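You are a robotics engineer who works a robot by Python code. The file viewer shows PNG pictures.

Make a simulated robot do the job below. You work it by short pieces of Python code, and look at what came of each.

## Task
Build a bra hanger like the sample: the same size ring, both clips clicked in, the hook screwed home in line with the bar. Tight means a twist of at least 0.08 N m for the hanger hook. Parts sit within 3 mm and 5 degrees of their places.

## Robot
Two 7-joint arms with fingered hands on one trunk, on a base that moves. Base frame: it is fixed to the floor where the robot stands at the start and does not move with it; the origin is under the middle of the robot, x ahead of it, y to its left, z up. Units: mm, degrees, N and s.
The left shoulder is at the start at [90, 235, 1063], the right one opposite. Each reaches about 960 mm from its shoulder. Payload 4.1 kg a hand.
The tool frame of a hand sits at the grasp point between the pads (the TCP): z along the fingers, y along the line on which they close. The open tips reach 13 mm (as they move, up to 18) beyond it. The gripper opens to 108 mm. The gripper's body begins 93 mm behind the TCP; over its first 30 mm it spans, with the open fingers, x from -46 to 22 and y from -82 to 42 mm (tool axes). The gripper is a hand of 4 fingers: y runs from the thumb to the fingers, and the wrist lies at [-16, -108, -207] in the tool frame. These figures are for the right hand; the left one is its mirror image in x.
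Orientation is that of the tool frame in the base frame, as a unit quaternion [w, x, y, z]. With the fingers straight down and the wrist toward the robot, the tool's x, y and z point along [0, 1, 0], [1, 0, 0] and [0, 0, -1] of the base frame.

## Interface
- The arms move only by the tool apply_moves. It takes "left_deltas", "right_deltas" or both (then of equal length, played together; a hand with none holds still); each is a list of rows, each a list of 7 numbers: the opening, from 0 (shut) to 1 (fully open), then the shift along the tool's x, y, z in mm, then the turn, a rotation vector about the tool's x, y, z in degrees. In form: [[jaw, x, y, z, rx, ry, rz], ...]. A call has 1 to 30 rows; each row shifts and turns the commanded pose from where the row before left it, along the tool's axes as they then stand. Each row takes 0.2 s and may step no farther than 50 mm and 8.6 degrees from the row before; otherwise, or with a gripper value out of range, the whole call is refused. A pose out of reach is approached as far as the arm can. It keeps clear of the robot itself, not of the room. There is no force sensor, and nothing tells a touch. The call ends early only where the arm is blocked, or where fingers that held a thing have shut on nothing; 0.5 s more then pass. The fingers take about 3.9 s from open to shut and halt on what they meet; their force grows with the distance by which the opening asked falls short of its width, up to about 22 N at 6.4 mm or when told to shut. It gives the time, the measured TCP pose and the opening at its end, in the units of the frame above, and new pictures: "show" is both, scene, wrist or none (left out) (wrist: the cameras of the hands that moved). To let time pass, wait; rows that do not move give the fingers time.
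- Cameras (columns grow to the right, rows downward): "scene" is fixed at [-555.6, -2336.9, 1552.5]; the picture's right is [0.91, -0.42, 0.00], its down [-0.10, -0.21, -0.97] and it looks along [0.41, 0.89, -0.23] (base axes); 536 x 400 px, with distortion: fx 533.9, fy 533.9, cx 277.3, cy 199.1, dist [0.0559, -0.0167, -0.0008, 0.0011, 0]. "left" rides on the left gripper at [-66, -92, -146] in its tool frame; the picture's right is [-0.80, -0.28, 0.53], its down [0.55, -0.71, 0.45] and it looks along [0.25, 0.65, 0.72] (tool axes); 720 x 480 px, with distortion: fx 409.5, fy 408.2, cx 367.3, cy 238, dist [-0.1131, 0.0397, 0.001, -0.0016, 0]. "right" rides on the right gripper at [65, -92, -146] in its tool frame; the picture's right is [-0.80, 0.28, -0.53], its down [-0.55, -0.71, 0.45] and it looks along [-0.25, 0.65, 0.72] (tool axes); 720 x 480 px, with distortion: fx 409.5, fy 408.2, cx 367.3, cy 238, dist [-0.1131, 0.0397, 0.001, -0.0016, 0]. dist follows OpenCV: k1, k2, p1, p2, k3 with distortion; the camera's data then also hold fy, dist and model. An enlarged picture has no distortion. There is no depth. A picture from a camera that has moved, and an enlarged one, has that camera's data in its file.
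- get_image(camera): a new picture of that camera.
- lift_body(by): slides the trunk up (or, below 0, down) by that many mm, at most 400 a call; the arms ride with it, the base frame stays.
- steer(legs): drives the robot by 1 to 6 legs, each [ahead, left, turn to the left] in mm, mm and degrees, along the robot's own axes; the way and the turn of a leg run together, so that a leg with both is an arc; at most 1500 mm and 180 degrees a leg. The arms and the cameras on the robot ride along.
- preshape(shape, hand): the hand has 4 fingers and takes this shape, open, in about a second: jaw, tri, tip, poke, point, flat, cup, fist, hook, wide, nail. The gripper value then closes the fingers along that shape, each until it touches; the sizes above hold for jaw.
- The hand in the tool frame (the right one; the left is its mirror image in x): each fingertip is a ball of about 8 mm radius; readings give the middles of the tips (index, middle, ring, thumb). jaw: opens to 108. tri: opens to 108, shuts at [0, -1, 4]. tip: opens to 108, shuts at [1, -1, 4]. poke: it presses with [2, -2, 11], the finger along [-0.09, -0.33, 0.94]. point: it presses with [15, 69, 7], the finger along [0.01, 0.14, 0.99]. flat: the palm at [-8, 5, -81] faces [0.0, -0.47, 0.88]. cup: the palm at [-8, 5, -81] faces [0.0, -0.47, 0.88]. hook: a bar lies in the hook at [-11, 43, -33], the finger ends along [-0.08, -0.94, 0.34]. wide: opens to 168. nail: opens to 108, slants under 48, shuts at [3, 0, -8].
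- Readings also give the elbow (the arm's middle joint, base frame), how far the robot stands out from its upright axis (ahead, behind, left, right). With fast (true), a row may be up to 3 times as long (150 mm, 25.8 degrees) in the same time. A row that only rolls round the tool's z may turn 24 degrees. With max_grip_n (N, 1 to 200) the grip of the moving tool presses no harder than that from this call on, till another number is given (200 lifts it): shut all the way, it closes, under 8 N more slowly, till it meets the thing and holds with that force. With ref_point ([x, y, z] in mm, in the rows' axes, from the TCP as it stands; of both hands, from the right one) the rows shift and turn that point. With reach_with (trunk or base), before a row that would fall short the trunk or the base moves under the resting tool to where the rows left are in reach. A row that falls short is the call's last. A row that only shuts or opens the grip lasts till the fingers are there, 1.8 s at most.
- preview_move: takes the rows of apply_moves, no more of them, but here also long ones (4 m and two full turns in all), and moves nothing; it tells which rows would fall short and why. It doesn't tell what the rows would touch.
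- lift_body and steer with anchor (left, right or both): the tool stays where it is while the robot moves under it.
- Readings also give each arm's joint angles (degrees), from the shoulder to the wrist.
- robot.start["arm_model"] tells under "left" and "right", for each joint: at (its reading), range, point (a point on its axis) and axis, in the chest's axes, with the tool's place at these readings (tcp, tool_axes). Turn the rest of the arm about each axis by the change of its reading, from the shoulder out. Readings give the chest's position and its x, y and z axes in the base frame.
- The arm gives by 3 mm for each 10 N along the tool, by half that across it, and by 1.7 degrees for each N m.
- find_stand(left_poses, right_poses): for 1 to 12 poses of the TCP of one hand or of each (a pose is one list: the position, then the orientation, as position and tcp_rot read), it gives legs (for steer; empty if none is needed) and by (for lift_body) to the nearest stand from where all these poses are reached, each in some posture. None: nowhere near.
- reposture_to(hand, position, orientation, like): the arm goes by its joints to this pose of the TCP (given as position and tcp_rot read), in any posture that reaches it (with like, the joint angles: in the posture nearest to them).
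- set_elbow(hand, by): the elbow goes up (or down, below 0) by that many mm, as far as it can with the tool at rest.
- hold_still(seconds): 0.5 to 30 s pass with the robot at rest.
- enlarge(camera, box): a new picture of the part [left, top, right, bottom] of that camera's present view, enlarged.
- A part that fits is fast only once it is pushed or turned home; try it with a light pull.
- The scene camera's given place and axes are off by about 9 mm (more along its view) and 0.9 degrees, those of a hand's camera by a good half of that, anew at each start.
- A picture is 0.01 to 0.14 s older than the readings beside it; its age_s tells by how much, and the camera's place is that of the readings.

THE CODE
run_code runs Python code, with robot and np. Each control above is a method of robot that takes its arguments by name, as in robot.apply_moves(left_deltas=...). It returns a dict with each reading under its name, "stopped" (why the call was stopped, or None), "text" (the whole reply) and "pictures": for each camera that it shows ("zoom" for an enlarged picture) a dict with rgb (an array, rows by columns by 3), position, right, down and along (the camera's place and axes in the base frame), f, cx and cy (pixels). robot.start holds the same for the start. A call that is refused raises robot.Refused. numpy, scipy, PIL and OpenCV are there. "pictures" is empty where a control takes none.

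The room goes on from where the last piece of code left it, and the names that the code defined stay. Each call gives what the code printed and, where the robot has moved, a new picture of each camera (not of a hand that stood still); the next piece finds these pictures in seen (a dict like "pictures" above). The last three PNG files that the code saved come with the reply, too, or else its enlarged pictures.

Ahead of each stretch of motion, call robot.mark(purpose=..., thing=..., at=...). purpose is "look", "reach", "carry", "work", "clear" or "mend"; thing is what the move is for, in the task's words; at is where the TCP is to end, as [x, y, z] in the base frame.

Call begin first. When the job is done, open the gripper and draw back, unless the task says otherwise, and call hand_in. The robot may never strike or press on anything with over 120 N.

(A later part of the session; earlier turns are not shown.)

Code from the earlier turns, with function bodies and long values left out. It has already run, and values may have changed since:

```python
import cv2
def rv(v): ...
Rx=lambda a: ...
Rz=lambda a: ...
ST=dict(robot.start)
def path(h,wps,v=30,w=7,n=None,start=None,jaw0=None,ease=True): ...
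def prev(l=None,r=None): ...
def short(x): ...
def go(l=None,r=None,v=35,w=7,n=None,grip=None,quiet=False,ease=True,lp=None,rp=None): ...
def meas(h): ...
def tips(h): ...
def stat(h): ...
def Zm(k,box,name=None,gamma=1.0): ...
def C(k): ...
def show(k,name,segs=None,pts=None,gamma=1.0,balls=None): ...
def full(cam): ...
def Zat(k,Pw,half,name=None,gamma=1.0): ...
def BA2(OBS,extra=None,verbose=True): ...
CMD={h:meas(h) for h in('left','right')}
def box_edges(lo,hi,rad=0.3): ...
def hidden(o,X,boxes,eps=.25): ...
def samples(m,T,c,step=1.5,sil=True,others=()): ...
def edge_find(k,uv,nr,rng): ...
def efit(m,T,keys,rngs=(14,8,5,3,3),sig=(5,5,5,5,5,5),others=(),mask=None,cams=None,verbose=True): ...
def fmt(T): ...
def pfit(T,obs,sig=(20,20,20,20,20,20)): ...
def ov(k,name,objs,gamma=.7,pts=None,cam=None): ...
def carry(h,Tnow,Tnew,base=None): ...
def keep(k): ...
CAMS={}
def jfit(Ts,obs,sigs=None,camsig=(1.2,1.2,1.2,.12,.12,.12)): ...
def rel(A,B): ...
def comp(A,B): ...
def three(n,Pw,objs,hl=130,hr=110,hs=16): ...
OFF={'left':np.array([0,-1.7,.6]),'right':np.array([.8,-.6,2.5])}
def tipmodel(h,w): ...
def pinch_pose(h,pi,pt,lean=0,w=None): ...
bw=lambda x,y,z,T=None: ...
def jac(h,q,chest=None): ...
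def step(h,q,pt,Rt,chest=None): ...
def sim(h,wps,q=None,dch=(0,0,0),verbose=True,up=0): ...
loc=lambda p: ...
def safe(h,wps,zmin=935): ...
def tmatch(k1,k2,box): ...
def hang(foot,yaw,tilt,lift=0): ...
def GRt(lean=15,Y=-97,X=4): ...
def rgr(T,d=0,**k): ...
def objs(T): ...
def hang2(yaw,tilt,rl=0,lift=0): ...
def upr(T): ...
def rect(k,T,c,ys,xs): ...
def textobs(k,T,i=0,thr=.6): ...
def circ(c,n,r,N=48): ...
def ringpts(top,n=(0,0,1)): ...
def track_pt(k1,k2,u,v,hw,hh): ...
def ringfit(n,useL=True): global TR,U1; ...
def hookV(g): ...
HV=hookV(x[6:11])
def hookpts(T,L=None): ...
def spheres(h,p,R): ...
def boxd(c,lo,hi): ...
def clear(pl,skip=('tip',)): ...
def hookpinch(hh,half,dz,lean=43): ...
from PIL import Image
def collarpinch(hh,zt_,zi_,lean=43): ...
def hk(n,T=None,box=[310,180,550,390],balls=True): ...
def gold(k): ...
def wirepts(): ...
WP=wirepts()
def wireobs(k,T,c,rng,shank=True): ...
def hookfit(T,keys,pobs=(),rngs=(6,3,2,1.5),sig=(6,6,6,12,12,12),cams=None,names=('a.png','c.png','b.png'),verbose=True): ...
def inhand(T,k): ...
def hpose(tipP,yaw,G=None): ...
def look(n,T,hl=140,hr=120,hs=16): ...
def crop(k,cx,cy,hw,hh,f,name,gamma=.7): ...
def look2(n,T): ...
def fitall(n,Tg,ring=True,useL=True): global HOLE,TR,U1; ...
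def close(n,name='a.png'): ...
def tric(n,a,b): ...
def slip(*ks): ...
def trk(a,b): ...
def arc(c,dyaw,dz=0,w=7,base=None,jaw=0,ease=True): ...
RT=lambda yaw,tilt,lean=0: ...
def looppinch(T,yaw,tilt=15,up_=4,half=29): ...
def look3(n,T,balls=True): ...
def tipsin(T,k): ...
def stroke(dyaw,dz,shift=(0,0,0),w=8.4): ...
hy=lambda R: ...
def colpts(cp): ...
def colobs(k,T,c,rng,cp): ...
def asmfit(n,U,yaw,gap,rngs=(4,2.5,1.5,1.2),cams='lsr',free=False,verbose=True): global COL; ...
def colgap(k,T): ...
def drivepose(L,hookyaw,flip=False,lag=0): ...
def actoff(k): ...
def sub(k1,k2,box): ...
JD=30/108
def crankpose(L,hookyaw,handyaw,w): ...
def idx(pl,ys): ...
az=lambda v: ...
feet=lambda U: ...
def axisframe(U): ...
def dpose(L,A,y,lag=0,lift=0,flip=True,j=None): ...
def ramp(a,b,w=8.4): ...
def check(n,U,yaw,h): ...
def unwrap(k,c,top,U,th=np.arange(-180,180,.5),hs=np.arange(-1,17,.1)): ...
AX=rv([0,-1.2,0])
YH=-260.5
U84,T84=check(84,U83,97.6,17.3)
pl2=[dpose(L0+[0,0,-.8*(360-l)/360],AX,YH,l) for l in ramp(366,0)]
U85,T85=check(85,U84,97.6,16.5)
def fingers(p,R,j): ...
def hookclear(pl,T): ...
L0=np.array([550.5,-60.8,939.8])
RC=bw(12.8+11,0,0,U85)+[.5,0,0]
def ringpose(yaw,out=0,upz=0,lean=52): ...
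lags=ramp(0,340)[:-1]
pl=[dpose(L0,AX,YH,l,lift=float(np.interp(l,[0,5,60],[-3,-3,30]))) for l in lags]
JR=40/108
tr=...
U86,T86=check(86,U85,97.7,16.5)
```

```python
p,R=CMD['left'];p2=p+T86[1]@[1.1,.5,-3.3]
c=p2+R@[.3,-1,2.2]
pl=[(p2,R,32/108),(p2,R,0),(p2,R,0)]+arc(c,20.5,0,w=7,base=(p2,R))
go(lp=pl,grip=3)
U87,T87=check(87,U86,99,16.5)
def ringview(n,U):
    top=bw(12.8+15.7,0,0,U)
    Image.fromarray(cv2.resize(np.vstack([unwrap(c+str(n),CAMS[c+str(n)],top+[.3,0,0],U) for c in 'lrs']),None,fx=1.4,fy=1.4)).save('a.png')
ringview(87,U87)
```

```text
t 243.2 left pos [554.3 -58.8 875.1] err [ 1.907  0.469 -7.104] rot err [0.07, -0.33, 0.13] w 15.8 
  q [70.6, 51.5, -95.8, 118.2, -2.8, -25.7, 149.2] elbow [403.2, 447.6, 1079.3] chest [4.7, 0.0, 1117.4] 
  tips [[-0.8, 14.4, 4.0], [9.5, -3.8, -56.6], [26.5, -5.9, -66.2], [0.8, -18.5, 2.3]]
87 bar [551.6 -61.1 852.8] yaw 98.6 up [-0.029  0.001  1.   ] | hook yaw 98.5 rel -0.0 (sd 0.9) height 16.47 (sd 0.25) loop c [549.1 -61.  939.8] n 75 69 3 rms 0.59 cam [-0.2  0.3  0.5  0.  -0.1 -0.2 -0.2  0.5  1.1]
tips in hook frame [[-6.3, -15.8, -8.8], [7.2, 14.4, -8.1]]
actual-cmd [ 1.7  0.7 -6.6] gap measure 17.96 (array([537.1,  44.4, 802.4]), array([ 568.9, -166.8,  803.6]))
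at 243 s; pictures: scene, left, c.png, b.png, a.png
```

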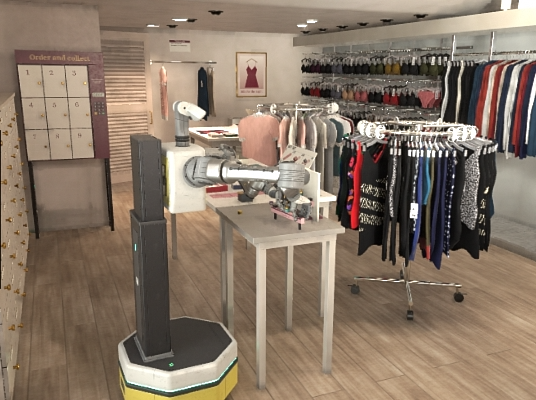

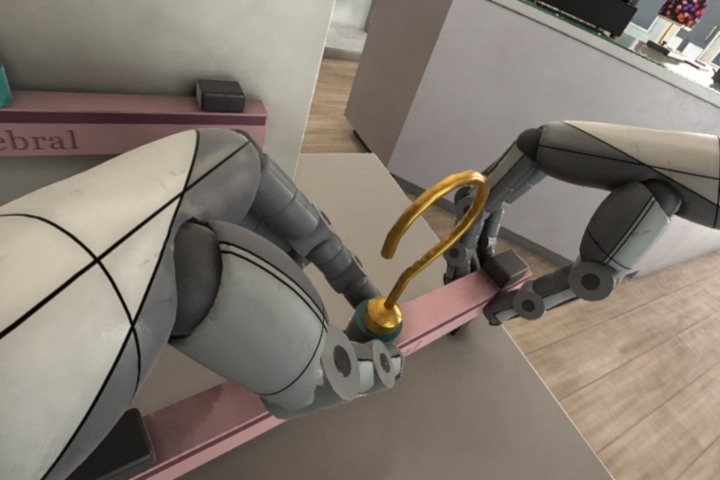

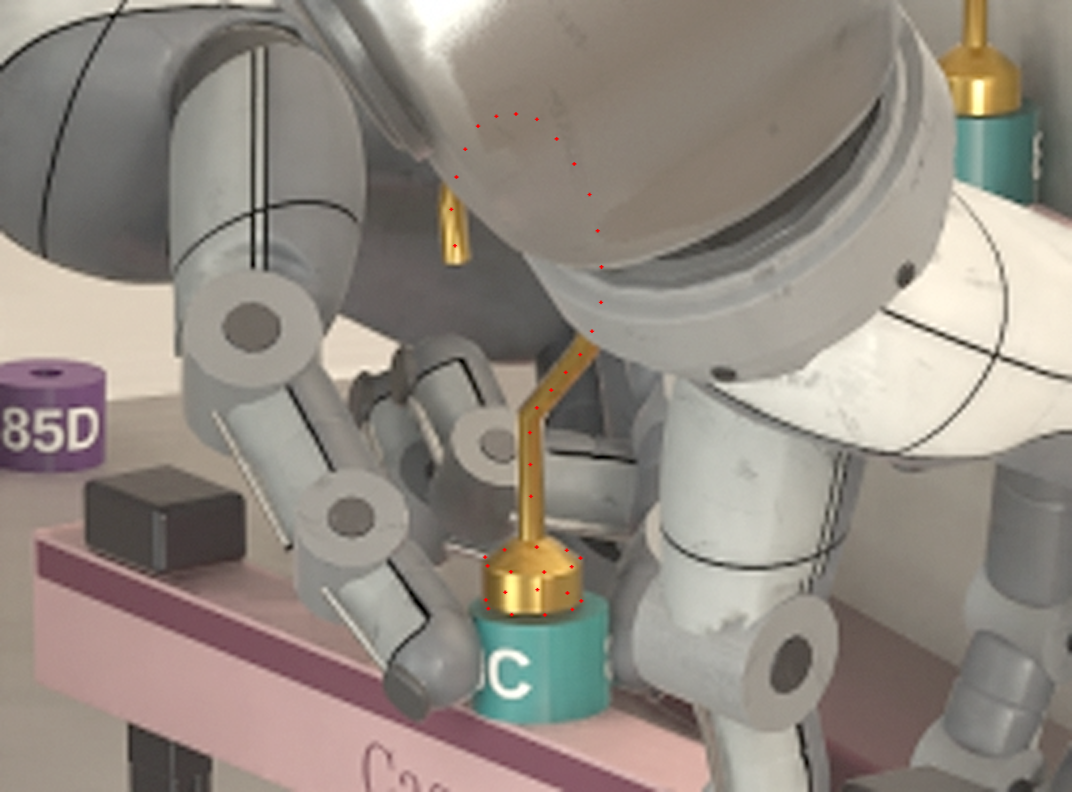

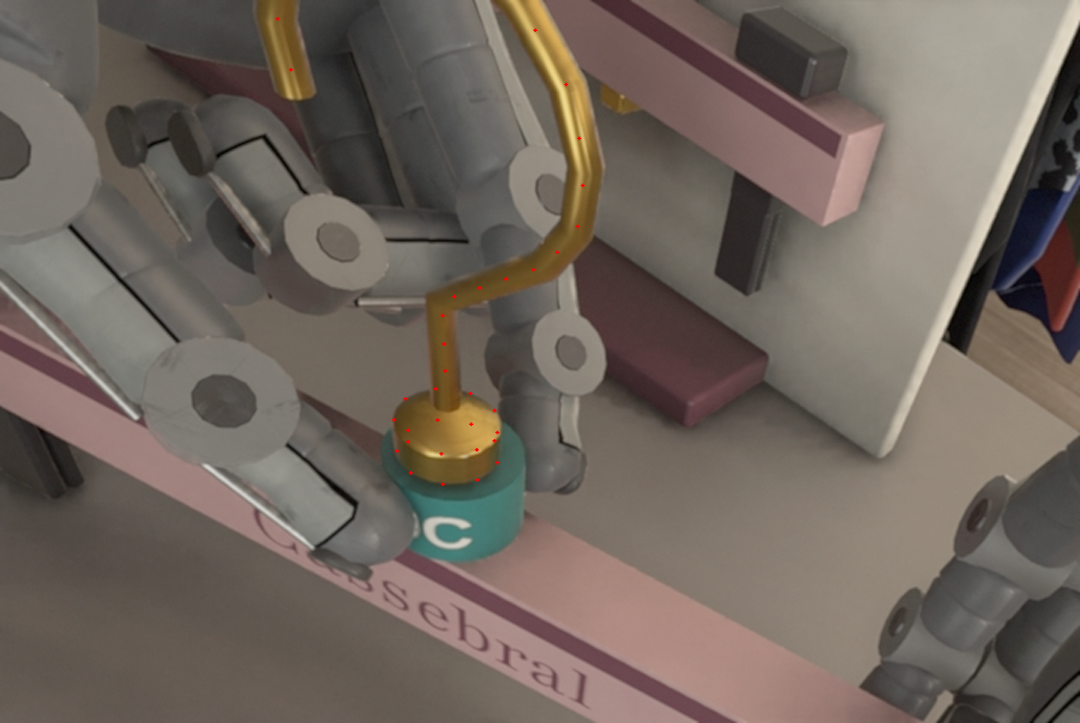

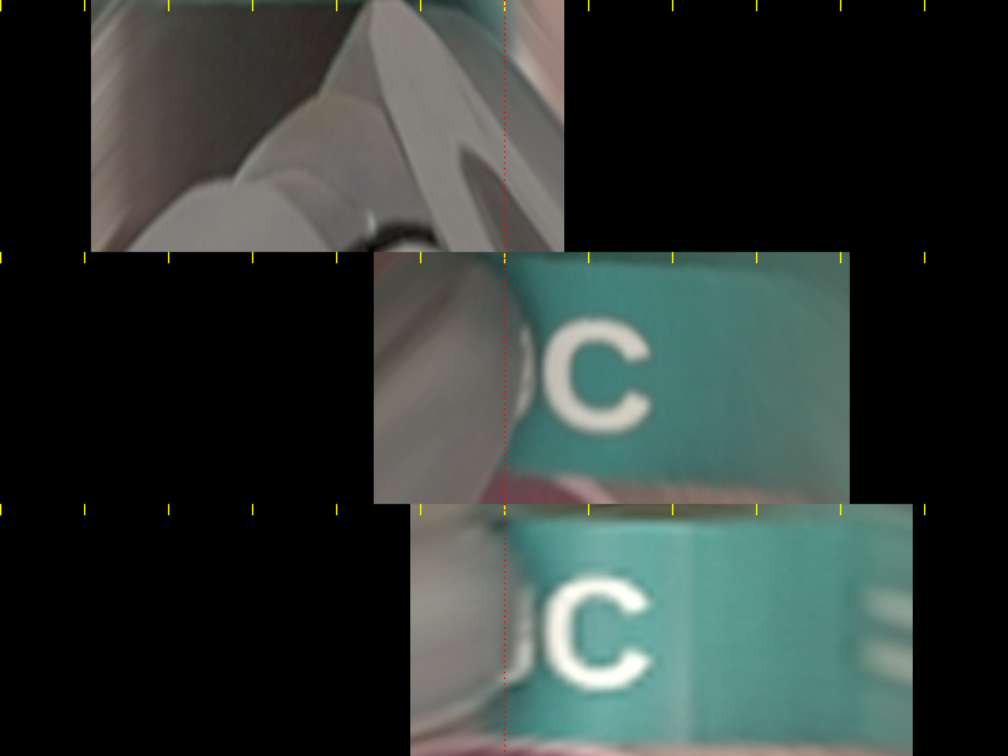

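```python
OFF['left']=np.array([1,0,-5.5]);L0=np.array([548.6,-60.9,939.8]);AX=rv([0,-1.8,0])
E=dpose(L0,AX,98.5,8);p,R=CMD['left'];print(hy(E[1]))
best=[]
for JW in(45,52):
  for o1,o2,z2,sh in((10,4,8,0),(15,5,12,0),(10,0,8,-4),(15,0,14,-3),(8,0,4,-4),(20,8,16,-3)):
    m1=ringpose(-22,o1,36,36);m2=ringpose(-36,o2,64+z2,14);m2=(m2[0]+Rz(-36)@[sh,0,0],m2[1]@Rx(8));m1=(m1[0]+Rz(-22)@[sh,0,0],m1[1])
    tr=path('left',[m1+(JW/108,),m2+(JW/108,),(E[0],E[1],(JW-12)/108,8)],jaw0=36/108,v=14,w=8)
    h=hookclear(tr,T87);print(JW,o1,o2,z2,sh,len(tr),[a[0] for a in h],min(h[:-1]))
print(np.round(m2[1][:,1],2),np.round(E[1][:,1],2))
```

```text
-46.40193456009604
45 10 4 8 0 11 [16, 15, 17, 12, 6, 4, 4, 3, 2, 2, 2] (2, 'ttip')
45 15 5 12 0 11 [16, 16, 19, 13, 6, 3, 4, 3, 2, 2, 2] (2, 'ttip')
45 10 0 8 -4 11 [17, 18, 21, 16, 10, 9, 9, 8, 5, 3, 2] (3, 'itip')
45 15 0 14 -3 11 [17, 18, 21, 16, 9, 8, 8, 8, 6, 3, 2] (3, 'itip')
45 8 0 4 -4 11 [17, 17, 19, 16, 11, 10, 9, 7, 5, 3, 2] (3, 'itip')
45 20 8 16 -3 11 [17, 19, 23, 17, 9, 7, 7, 7, 4, 2, 2] (2, 'ttip')
52 10 4 8 0 11 [16, 17, 20, 16, 10, 7, 7, 6, 4, 4, 4] (4, 'ttip')
52 15 5 12 0 11 [17, 18, 21, 16, 9, 7, 7, 6, 5, 4, 4] (4, 'ttip')
52 10 0 8 -4 11 [17, 19, 21, 20, 14, 12, 12, 11, 8, 5, 4] (5, 'ttip')
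52 15 0 14 -3 11 [17, 19, 24, 18, 12, 11, 12, 11, 8, 5, 4] (5, 'ttip')
52 8 0 4 -4 11 [17, 19, 19, 18, 15, 13, 12, 10, 8, 5, 4] (5, 'ttip')
52 20 8 16 -3 11 [18, 20, 25, 20, 13, 10, 11, 10, 7, 5, 4] (5, 'ttip')
[ 0.81 -0.58 -0.11] [ 0.67 -0.71 -0.21]
at 243 s; pictures: none, as the robot has not moved
```

```python
m1=ringpose(-22,8,36,36);m2=ringpose(-36,0,68,14);m2=(m2[0]+Rz(-36)@[-4,0,0],m2[1]@Rx(8));m1=(m1[0]+Rz(-22)@[-4,0,0],m1[1])
tr=[(p,R,36/108)]*2+path('left',[m1+(46/108,),m2+(46/108,),(E[0],E[1],JD,8)],jaw0=36/108,v=14,w=8)
print(hookclear(tr,T87),clear(tr),short(prev(l=tr)))
robot.mark(purpose='reach',thing='hanger hook',at=[float(x) for x in E[0]+OFF['left']])
go(lp=tr[1:],grip=15)
U88,T88=check(88,U87,98.5,16.5);ringview(88,U88)
```

```text
[(19, 'ttip'), (19, 'ttip'), (17, 'ttip'), (18, 'ttip'), (19, 'midD'), (16, 't1'), (11, 'ttip'), (10, 'ttip'), (9, 'ttip'), (7, 'ttip'), (5, 'ttip'), (3, 'itip'), (1, 'itip')] {'sample': (55, 'knuck', 6), 'right': (57, 'pip', 12), 'hanger': (16, 'pip', 1), 'table': (65, 'pip', 0)} every row is in reach
t 247.1 left pos [547.3 -62.7 944. ] err [ 0.029  0.156 -6.471] rot err [0.02, -0.24, -0.19] w 29.6 
  q [141.6, 20.2, -146.3, 114.8, 48.3, 2.1, 107.4] elbow [343.9, 145.8, 1427.1] chest [4.1, -1.7, 1119.1] 
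  tips [[-1.1, 19.5, 3.8], [9.4, -4.4, -51.8], [26.8, -7.8, -60.0], [1.5, -20.7, 3.6]]
88 bar [551.4 -60.5 852.5] yaw 98.7 up [-0.031 -0.002  1.   ] | hook yaw 98.1 rel -0.5 (sd 0.8) height 16.57 (sd 0.22) loop c [548.7 -60.6 939.6] n 63 71 7 rms 0.72 cam [ 0.1  0.5  1.9  0.  -0.  -0.  -0.3 -0.3  0.3]
tips in hook frame [[-16.8, -8.2, 56.0], [16.7, 12.1, 65.3]]
actual-cmd [ 0.1  0.7 -4.6] gap measure 17.95 (array([536.9,  45.2, 802.3]), array([ 569., -166.,  803.]))
at 247 s; pictures: scene, left, c.png, b.png, a.png
```

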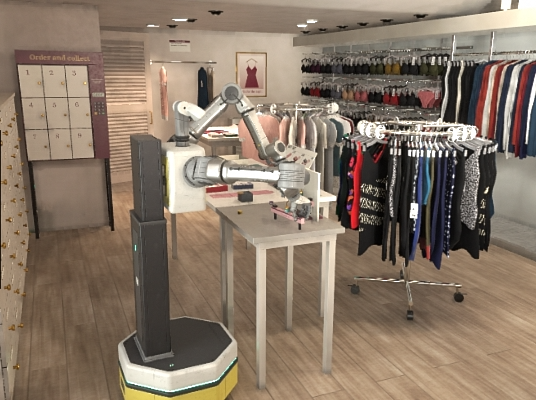

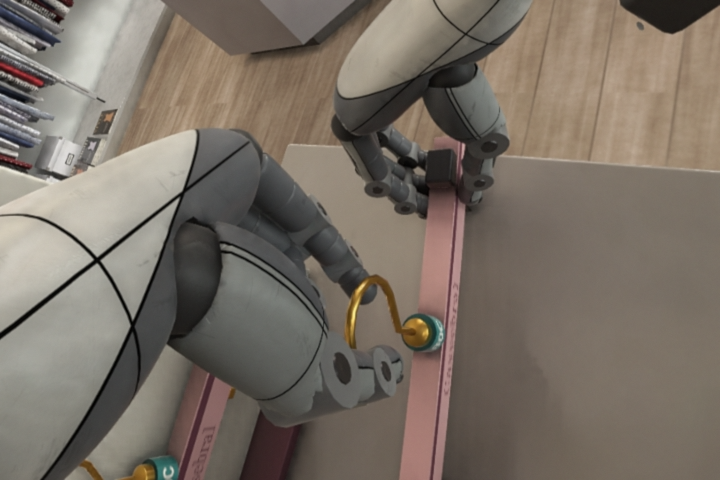

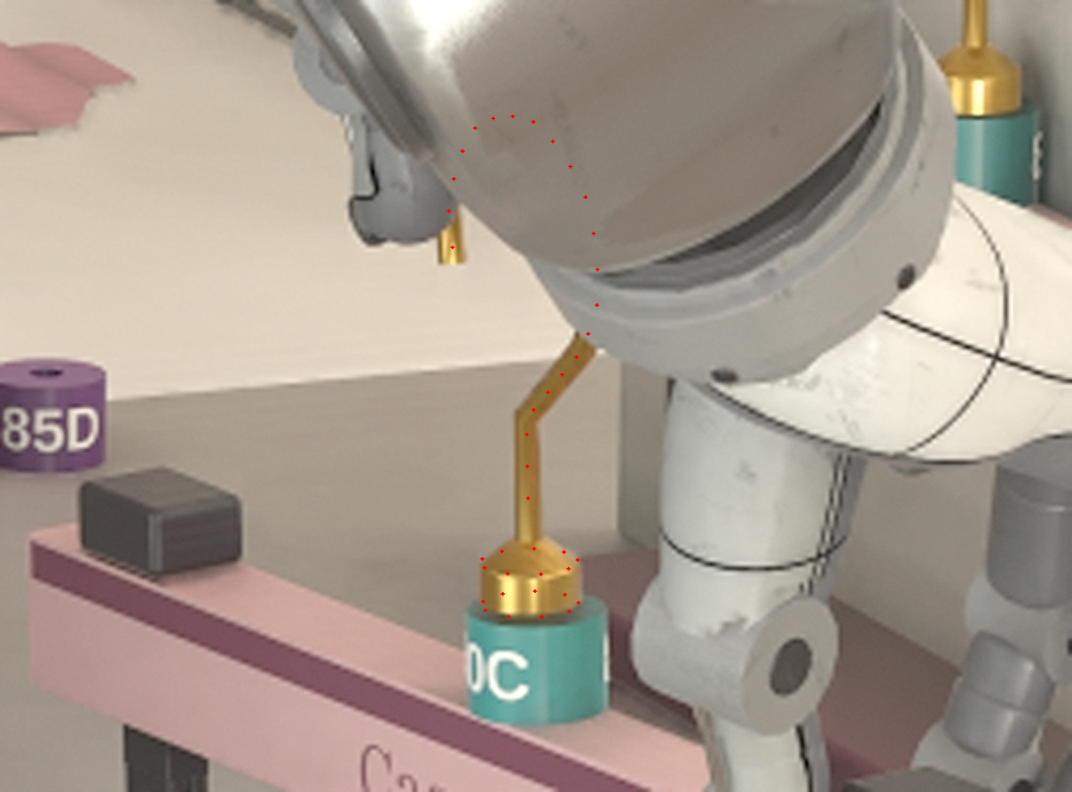

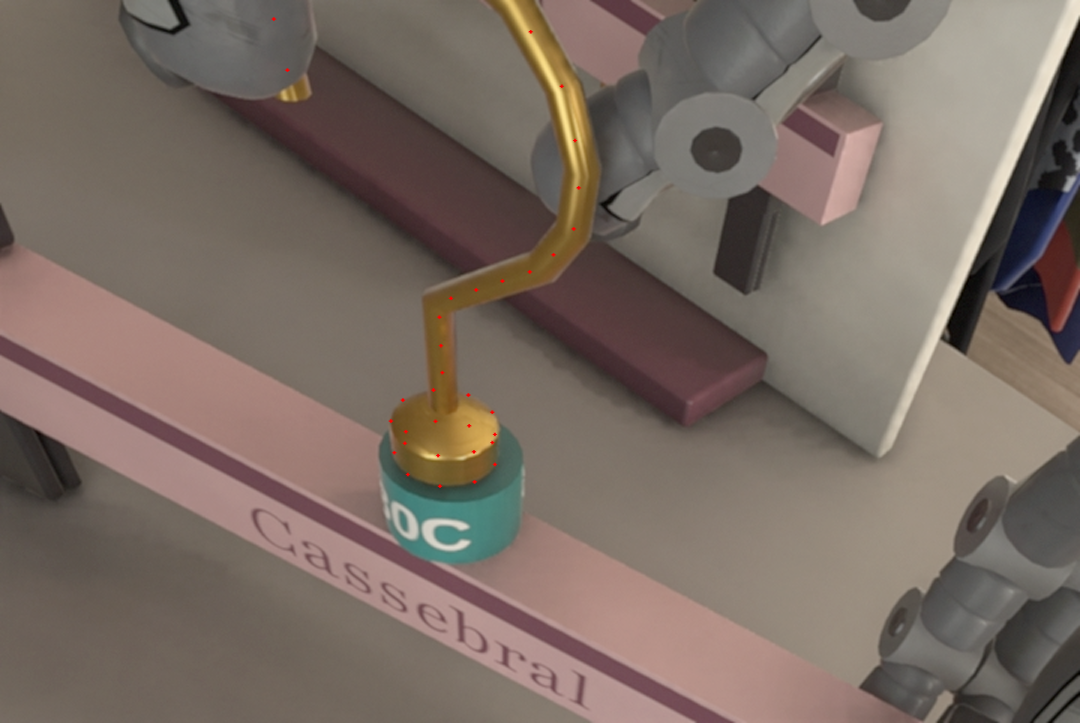

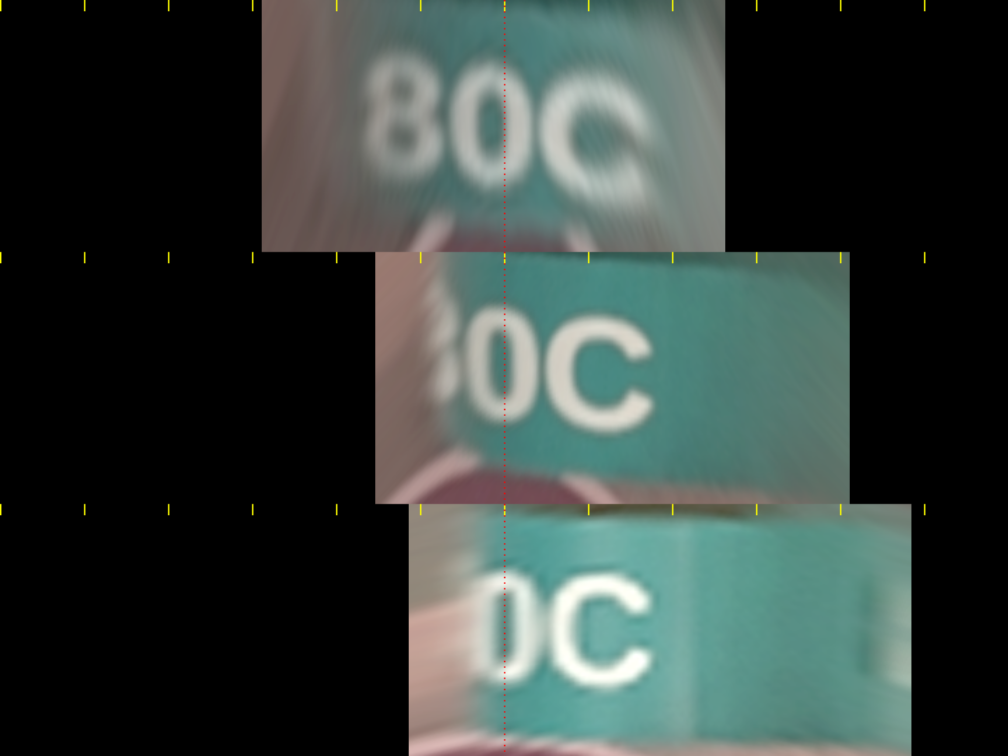

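```python
OFF['left']=np.array([.2,.5,-5.2]);L0=np.array([549.2,-60.8,939.7]);AX=rv([0,-1.6,0]);YH=98.5-360+1.8
pl2=[dpose(L0+[0,0,(360-l)/360*1.0],AX,YH,l) for l in ramp(366.2,45)]
x=prev(l=pl2[:30]);print(x['text'][:1500]);print(short(prev(l=pl2[::2]+[dpose(L0,AX,YH,l) for l in(30,15,0,-8,-14)])))
sim('left',pl2[:8]+pl2[10::7]+[dpose(L0,AX,YH,l) for l in(0,-10)]);
sim('left',pl2[:4]+pl2[10::14]+[dpose(L0,AX,YH,l) for l in(0,-10)],up=-15);
```

```text
every row is in reach
left fingertips at the last pose, as now bent (base frame): [[558.0, -43.0, 936.0], [544.0, -49.0, 996.0], [526.0, -44.0, 1004.0], [542.0, -79.0, 946.0]]
every row is in reach
left start [ 142.   20. -146.  115.   48.    2.  107.] elbow [ 342.  144. 1429.]
  [549. -63. 950.] [ 141.   21. -145.  115.   57.    2.   95.] err 4 elbow [ 344.  150. 1428.] min z 1428 wrist [ 513.   -7. 1174.]
  [548. -63. 950.] [ 141.   21. -145.  115.   61.    5.   83.] err 5 elbow [ 346.  151. 1427.] min z 1427 wrist [ 518.   -3. 1173.]
  [548. -63. 950.] [ 139.   23. -145.  113.   51.    9.   84.] err 7 elbow [ 355.  165. 1422.] min z 1422 wrist [ 524.    1. 1173.]
  [548. -63. 950.] [ 136.   24. -145.  105.   22.   18.  102.] err 6 elbow [ 370.  178. 1408.] min z 1408 wrist [ 540.   -4. 1177.]
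  [548. -63. 950.] [ 134.   25. -144.  103.   19.   22.   97.] err 0 elbow [ 377.  183. 1402.] min z 1402 wrist [ 549.   -4. 1177.]
  [547. -63. 950.] [ 133.   25. -143.  100.   16.   27.   92.] err 0 elbow [ 382.  187. 1396.] min z 1396 wrist [ 557.   -6. 1177.]
  [547. -62. 950.] [ 132.   25. -142.   98.   13.   31.   87.] err 0 elbow [ 388.  189. 1389.] min z 1389 wrist [ 565.   -8. 1177.]
  [547. -62. 950.] [ 130.   25. -141.   95.   11.   36.   82.] err 0 elbow [ 393.  190. 1383.] min z 1383 wrist [ 572.  -12. 1178.]
  [547. -61. 950.] [ 127.   24. -138.   88.    3.   49.   66.] err 0 elbow [ 406.  185. 1364.] min z 1364 wrist [ 590.  -29. 1178.]
  [548. -60. 950.] [ 124.   18. -133.   75.  -16.   73.   27.] err 0 elbow [ 416.  153. 1337.] min z 1337 wrist [ 595.  -84. 1178.]
  [550. -60. 951.] [ 126.   16. -127.   76.  -39.   78.  -15.] err 0 elbow [ 407.  132. 1344.] min z 1336 wrist [ 552. -118. 1177.]
  [551. -61. 951.] [ 128.   20. -121.   86.  -62.   67.  -54.] err 0 elbow [ 398.  154. 1366.] min z 1346 wrist [ 500.  -99. 1176.]
  [550. -63. 951.] [ 124.   30. -114.   94.  -80.   51.  -99.] err 0 elbow [ 410.  219. 1361.] min z 1361 wrist [ 488.  -45. 1176.]
  [548. -63. 950.] [ 111.   37. -103.   93.  -75.   45. -159.] err 0 elbow [ 438.  288. 1301.] min z 1301 wrist [ 519.   -9. 1176.]
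  [548. -63. 950.] [ 103.   38.  -92.   92.  -78.   52. -170.] err 1 elbow [ 451.  307. 1256.] min z 1256 wrist [ 526.   -6. 1176.]
left start [ 142.   20. -145.  116.   58.    1.   98.] elbow [ 341.  144. 1430.]
  [549. -63. 950.] [ 142.   20. -145.  115.   62.    3.   90.] err 3 elbow [ 341.  144. 1430.] min z 1430 wrist [ 513.   -8. 1174.]
  [548. -63. 950.] [ 141.   21. -145.  115.   64.    5.   81.] err 5 elbow [ 344.  148. 1428.] min z 1428 wrist [ 518.   -3. 1174.]
  [548. -63. 950.] [ 139.   23. -145.  114.   53.    8.   82.] err 8 elbow [ 354.  163. 1422.] min z 1422 wrist [ 524.    1. 1172.]
  [548. -63. 950.] [ 136.   24. -145.  105.   22.   18.  102.] err 7 elbow [ 370.  178. 1408.] min z 1408 wrist [ 540.   -4. 1176.]
  [547. -61. 950.] [ 127.   24. -138.   88.    3.   49.   66.] err 0 elbow [ 406.  185. 1364.] min z 1364 wrist [ 590.  -29. 1178.]
  [550. -60. 951.] [ 126.   16. -127.   76.  -39.   78.  -15.] err 0 elbow [ 407.  132. 1345.] min z 1335 wrist [ 552. -118. 1177.]
  [550. -63. 951.] [ 124.   30. -114.   94.  -80.   51.  -99.] err 0 elbow [ 410.  219. 1361.] min z 1346 wrist [ 488.  -45. 1176.]
  [548. -63. 950.] [ 111.   37. -103.   93.  -75.   45. -159.] err 0 elbow [ 438.  288. 1301.] min z 1301 wrist [ 519.   -9. 1176.]
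  [548. -63. 950.] [ 103.   38.  -92.   92.  -78.   52. -170.] err 1 elbow [ 451.  307. 1256.] min z 1256 wrist [ 526.   -6. 1176.]
at 247 s; pictures: scene
```

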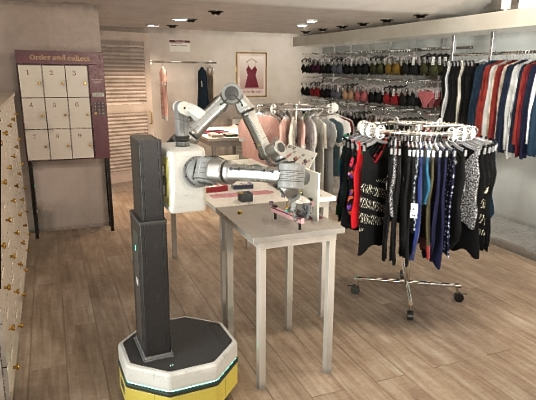

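```python
JD=34.5/108
ls=[365.5,363,359,354.5,350,345,339,332,324,318]
robot.mark(purpose='work',thing='hanger hook',at=[float(x) for x in dpose(L0,AX,YH,0)[0]+OFF['left']])
go(lp=[dpose(L0+[0,0,-1],AX,YH,l) for l in ls])
U89,T89=check(89,U88,98.5-42,16.4)
```

```text
t 249.6 left pos [547.6 -61.3 942.2] err [ 0.314  1.18  -6.833] rot err [0.14, -0.26, -0.2] w 29.3 
  q [134.5, 23.1, -145.5, 102.3, 23.8, 26.6, 82.6] elbow [378.2, 176.7, 1401.9] chest [4.5, -1.2, 1119.3] 
  tips [[1.1, 19.1, 3.9], [9.1, -3.7, -54.8], [27.0, -7.4, -64.8], [1.7, -20.3, 1.1]]
89 bar [551.5 -60.7 852.6] yaw 98.4 up [-0.022  0.003  1.   ] | hook yaw 54.6 rel -43.9 (sd 0.8) height 16.39 (sd 0.23) loop c [549.6 -60.4 939.6] n 62 72 5 rms 0.59 cam [ 0.7  0.4  0.2 -0.  -0.  -0.1 -0.2 -0.3  0.2]
tips in hook frame [[-15.7, -9.3, 52.4], [17.0, 9.3, 64.5]]
actual-cmd [ 1.   1.6 -6.6] gap measure 17.88 (array([536.9,  44.9, 802.2]), array([ 568.2, -166.4,  803.5]))
at 250 s; pictures: scene, left, a.png, c.png, b.png
```

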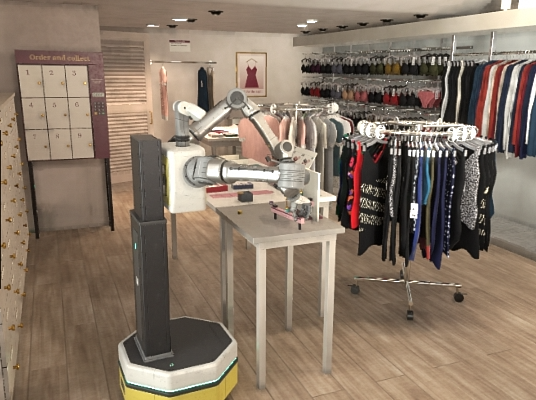

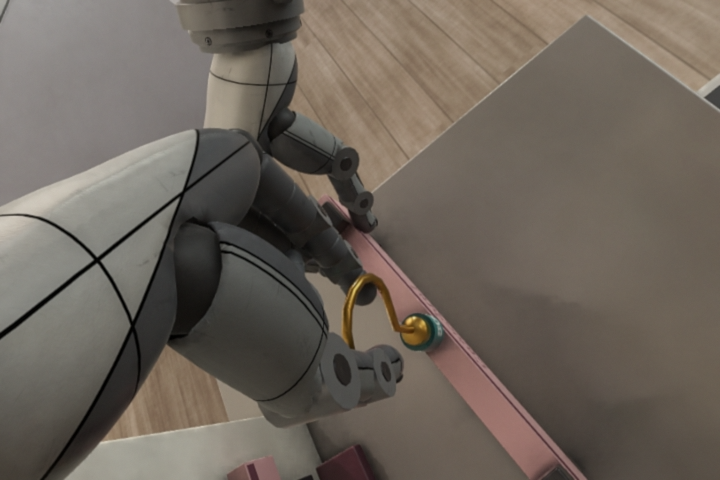

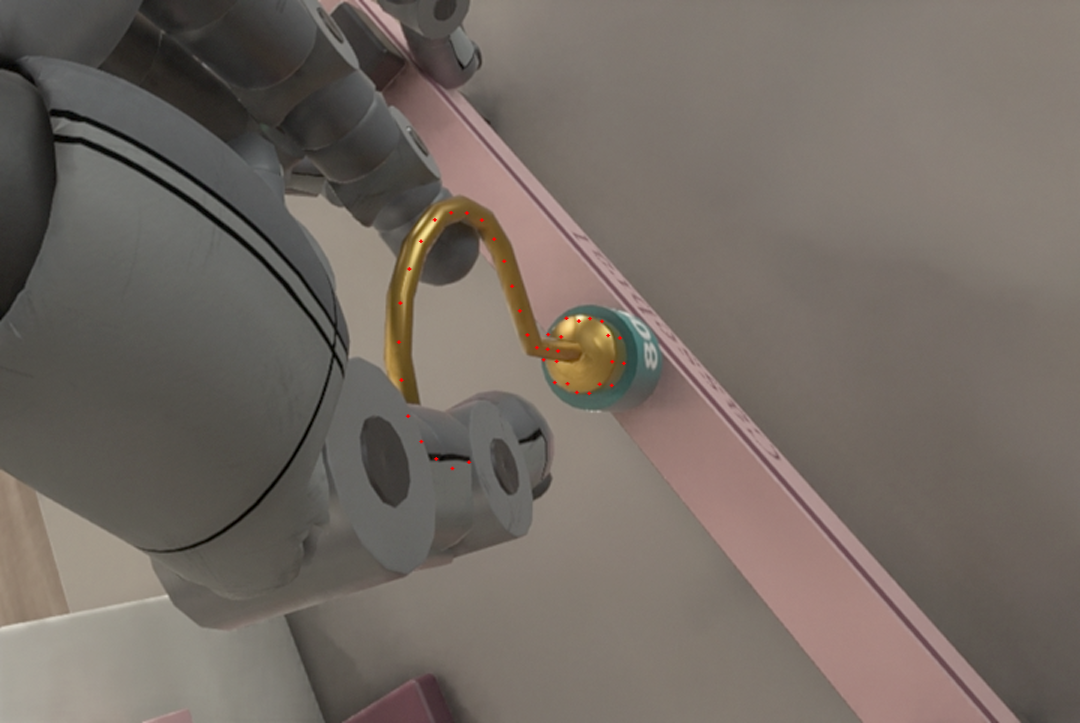

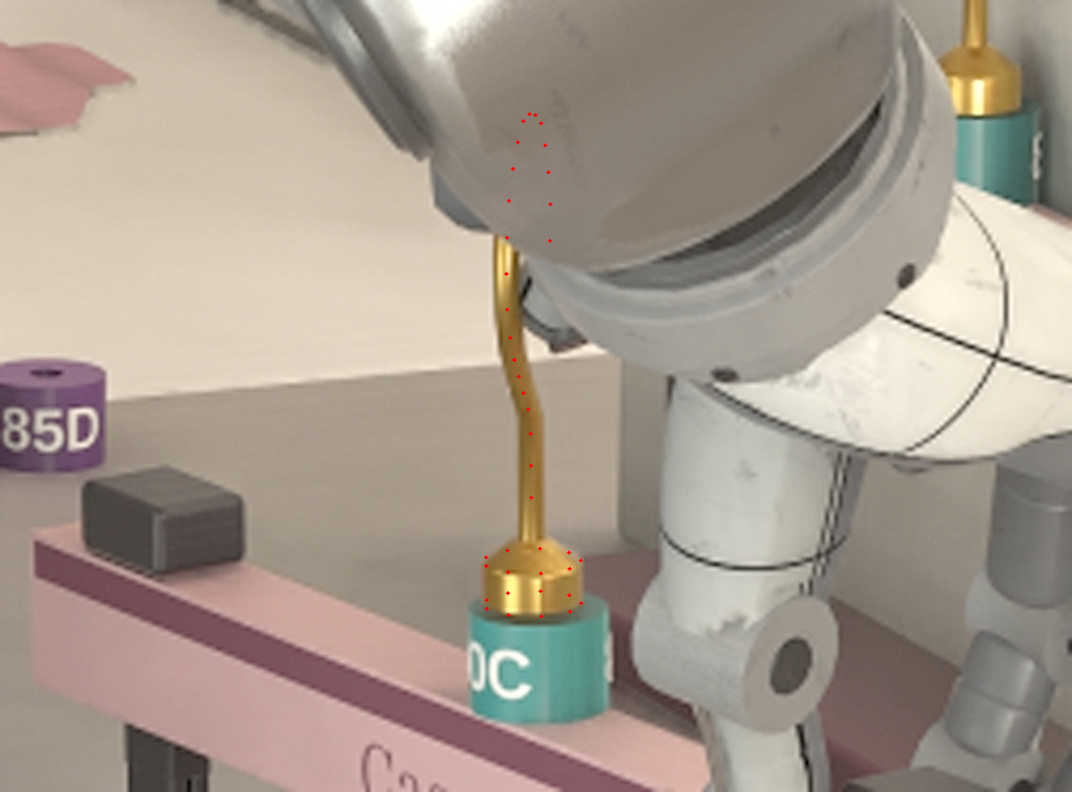

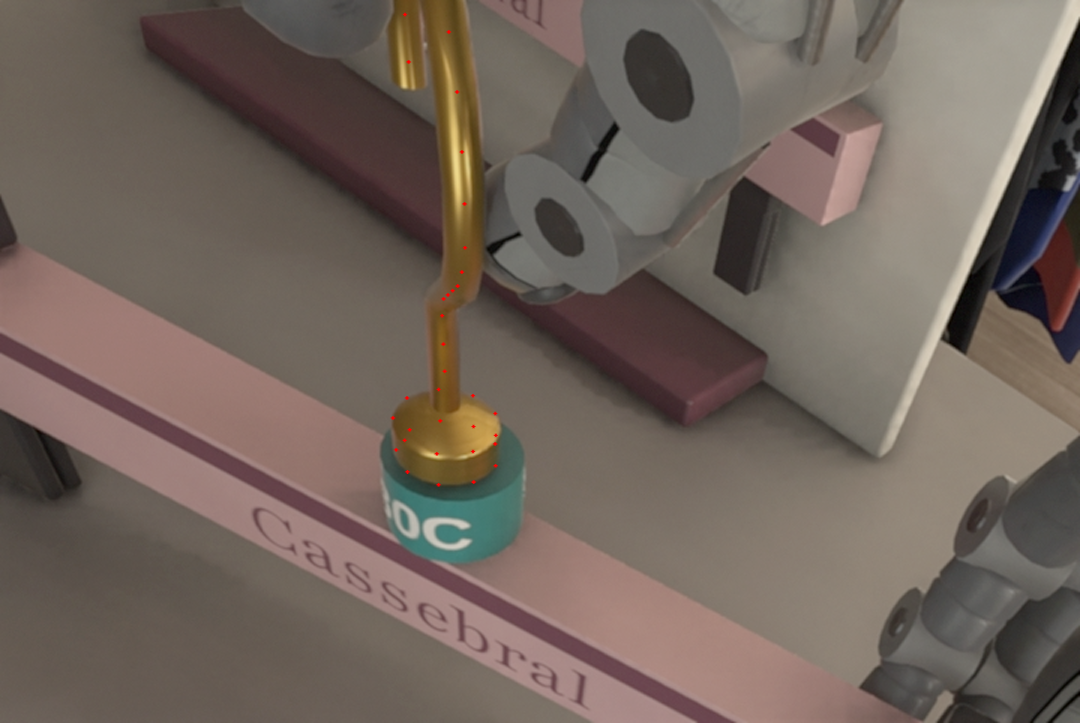

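```python
OFF['left']=np.array([.4,.9,-6.2]);JD=38/108
go(lp=[dpose(L0+[0,0,-.3],AX,YH,l) for l in (314,306,298,292)])
U90,T90=check(90,U89,98.5-69,16.35)
```

```text
t 250.9 left pos [547.5 -60.8 944. ] err [ 0.772  1.272 -6.723] rot err [-0.19, -0.45, 0.14] w 39.9 
  q [127.4, 26.2, -137.2, 92.2, 1.9, 41.2, 77.5] elbow [405.0, 201.4, 1367.9] chest [4.0, -0.6, 1118.7] 
  tips [[0.3, 27.9, 3.4], [9.8, -4.5, -51.5], [26.9, -8.3, -59.9], [2.3, -28.2, 2.6]]
90 bar [551.4 -60.8 852.7] yaw 98.7 up [-0.028 -0.006  1.   ] | hook yaw 41.7 rel -57.0 (sd 0.9) height 16.47 (sd 0.25) loop c [549.  -61.4 939.7] n 44 72 4 rms 0.69 cam [-0.5  1.7  0.3  0.1 -0.  -0.1 -0.  -0.6  0. ]
tips in hook frame [[-24.9, -5.4, 52.7], [27.5, 9.2, 66.3]]
actual-cmd [ 0.2  2.9 -6.4] gap measure 17.87 (array([536.6,  45.1, 803.2]), array([ 568.9, -166.1,  802.7]))
at 251 s; pictures: scene, left, a.png, c.png, b.png
```

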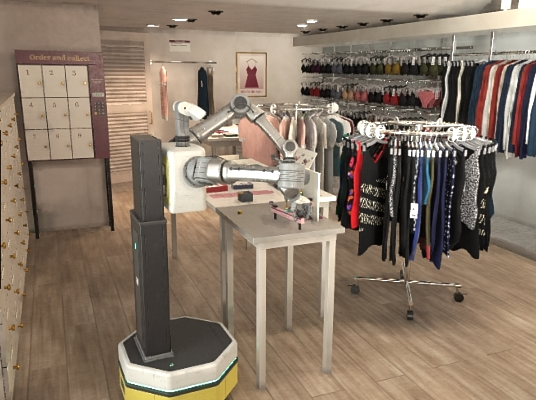

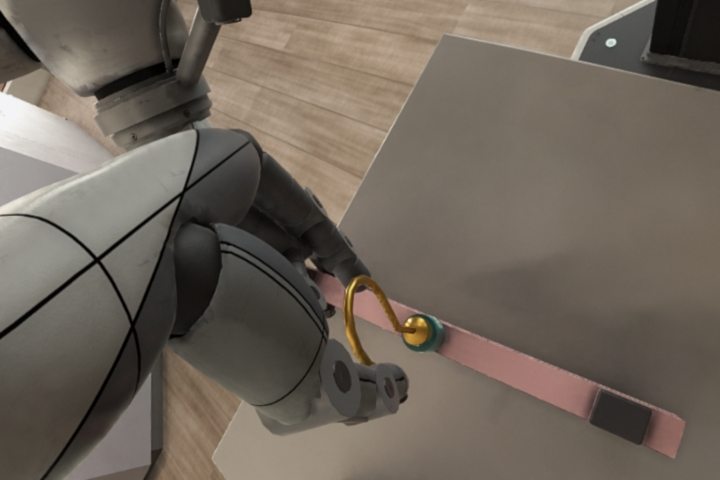

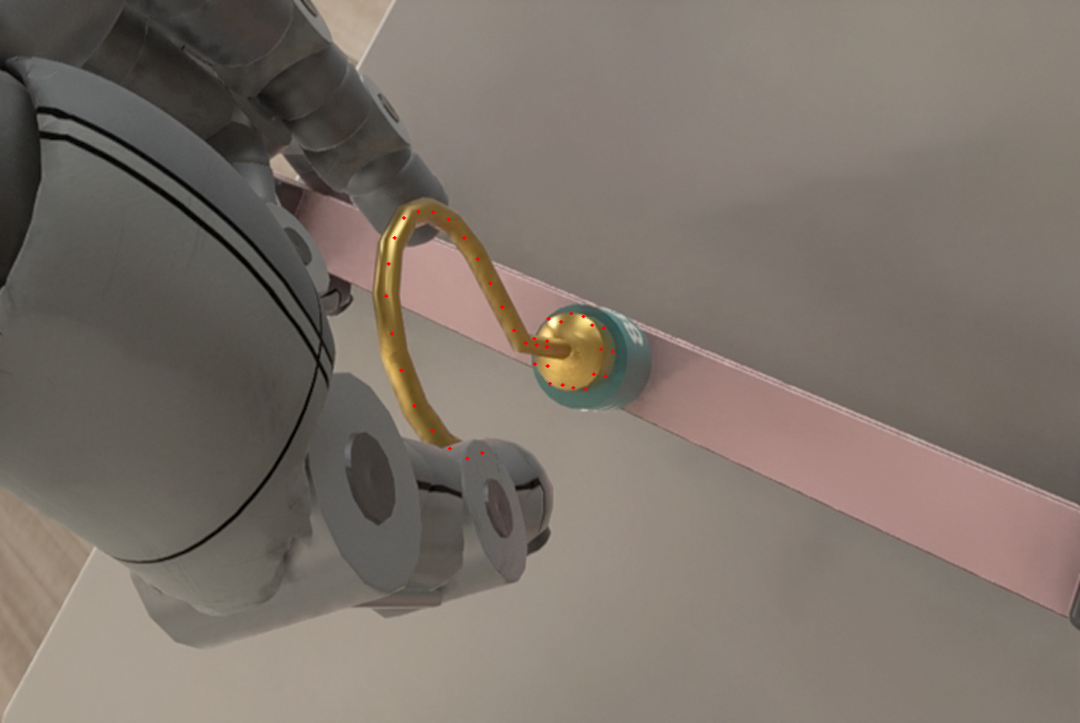

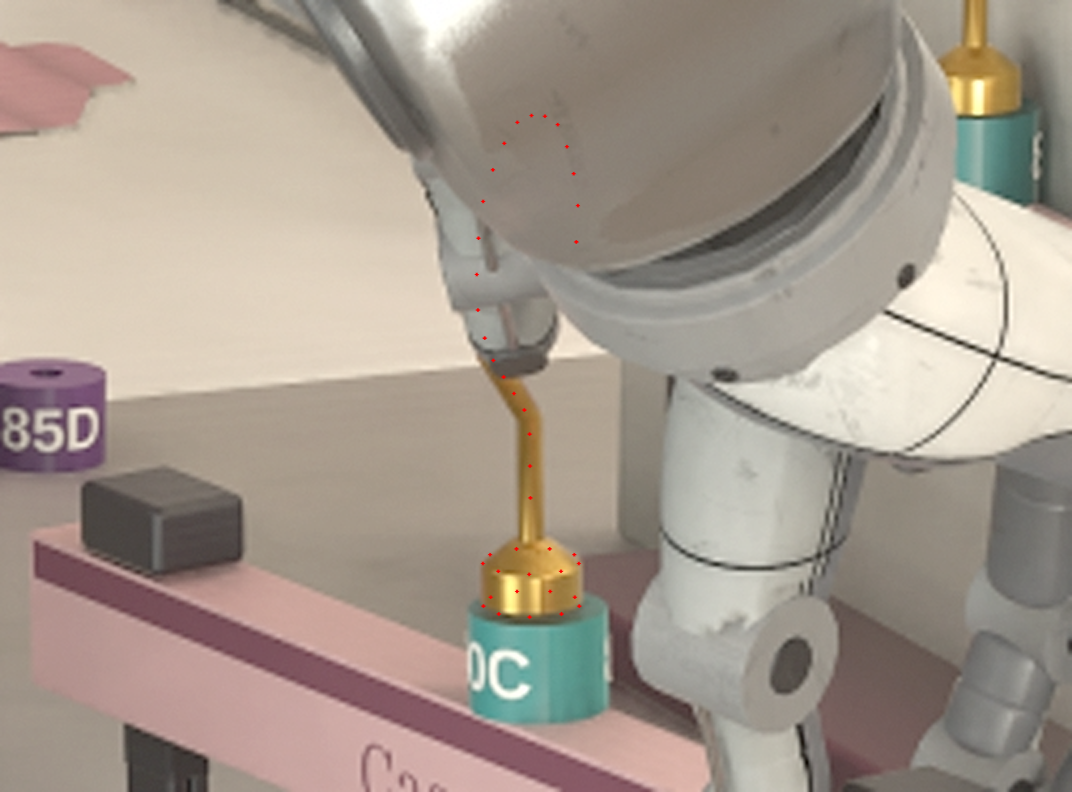

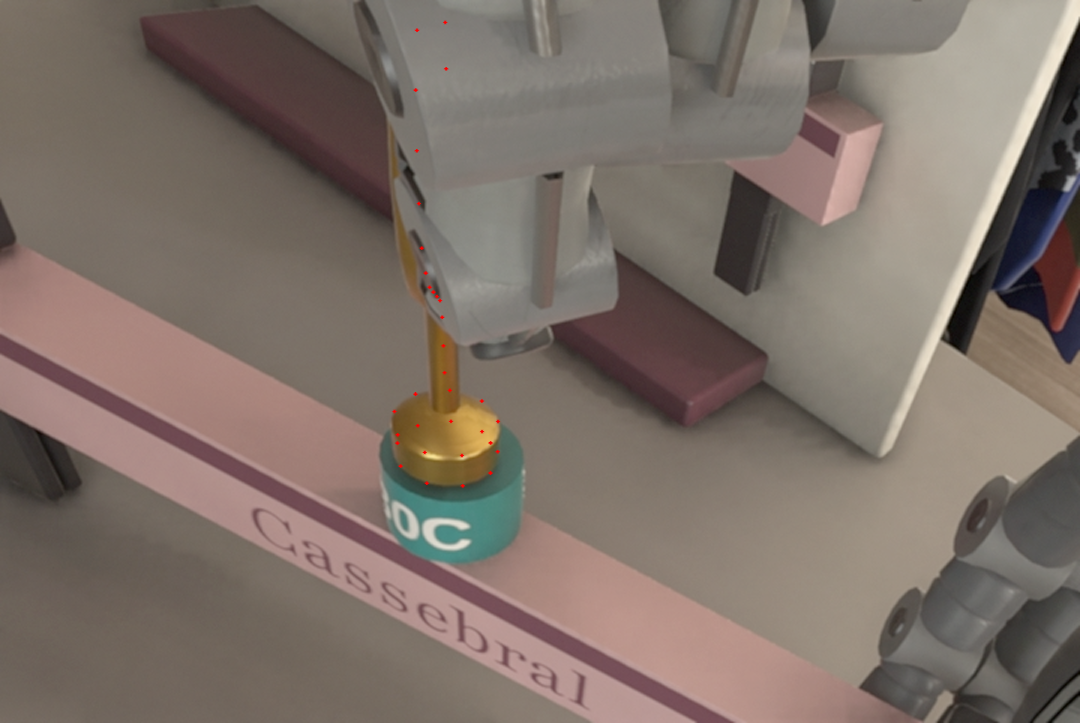

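```python
JD=30/108;OFF['left']=np.array([.4,1.3,-6.3])
go(lp=[dpose(L0,AX,YH,l,j=j/108) for l,j in ((299,38),(307,38),(312,30),(312,30))])
t=np.array(ST['left_fingertips']);sep=np.linalg.norm(t[0]-t[3]);print(sep)
if 42.5<sep<47.5:
    pl2=[dpose(L0+[0,0,(312-l)/360*.8],AX,YH,l) for l in ramp(312,45)]
    go(lp=pl2)
    U91,T91=check(91,U89,98.5+45,15.8)
```

```text
t 252.2 left pos [548.  -62.1 944.4] err [ 1.028  1.009 -6.73 ] rot err [0.13, -0.2, 0.14] w 30.1 
  q [127.7, 28.3, -136.3, 95.8, -1.2, 31.6, 98.1] elbow [397.6, 214.0, 1374.7] chest [3.8, -2.0, 1119.2] 
  tips [[-0.4, 23.3, 3.7], [8.5, -5.4, -51.1], [26.9, -8.3, -59.9], [1.1, -22.9, 3.5]]
46.224776905897556
t 259.8 left pos [551.  -63.3 946.3] err [ 1.249  0.429 -5.501] rot err [0.13, -0.43, -0.23] w 26.3 
  q [119.4, 31.7, -107.9, 95.5, -85.7, 54.6, -101.2] elbow [424.2, 243.6, 1336.4] chest [3.8, -2.0, 1118.9] 
  tips [[-1.1, 23.1, 4.5], [9.0, -4.0, -51.4], [26.9, -8.3, -59.9], [1.3, -23.0, 3.6]]
91 bar [552.4 -59.4 852.3] yaw 98.7 up [-0.018  0.002  1.   ] | hook yaw 144.1 rel 45.4 (sd 0.8) height 15.93 (sd 0.24) loop c [550.9 -59.2 938.8] n 58 72 7 rms 0.87 cam [-1.   0.2  3.4  0.1 -0.1 -0.1 -0.   0.2  0.3]
tips in hook frame [[-21.3, -5.6, 59.3], [19.4, 13.3, 70.1]]
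actual-cmd [ 0.3  0.6 -2.1] gap measure 17.32 (array([537.2,  46.1, 802. ]), array([ 569.4, -165.1,  803. ]))
at 260 s; pictures: scene, left, a.png, c.png, b.png
```

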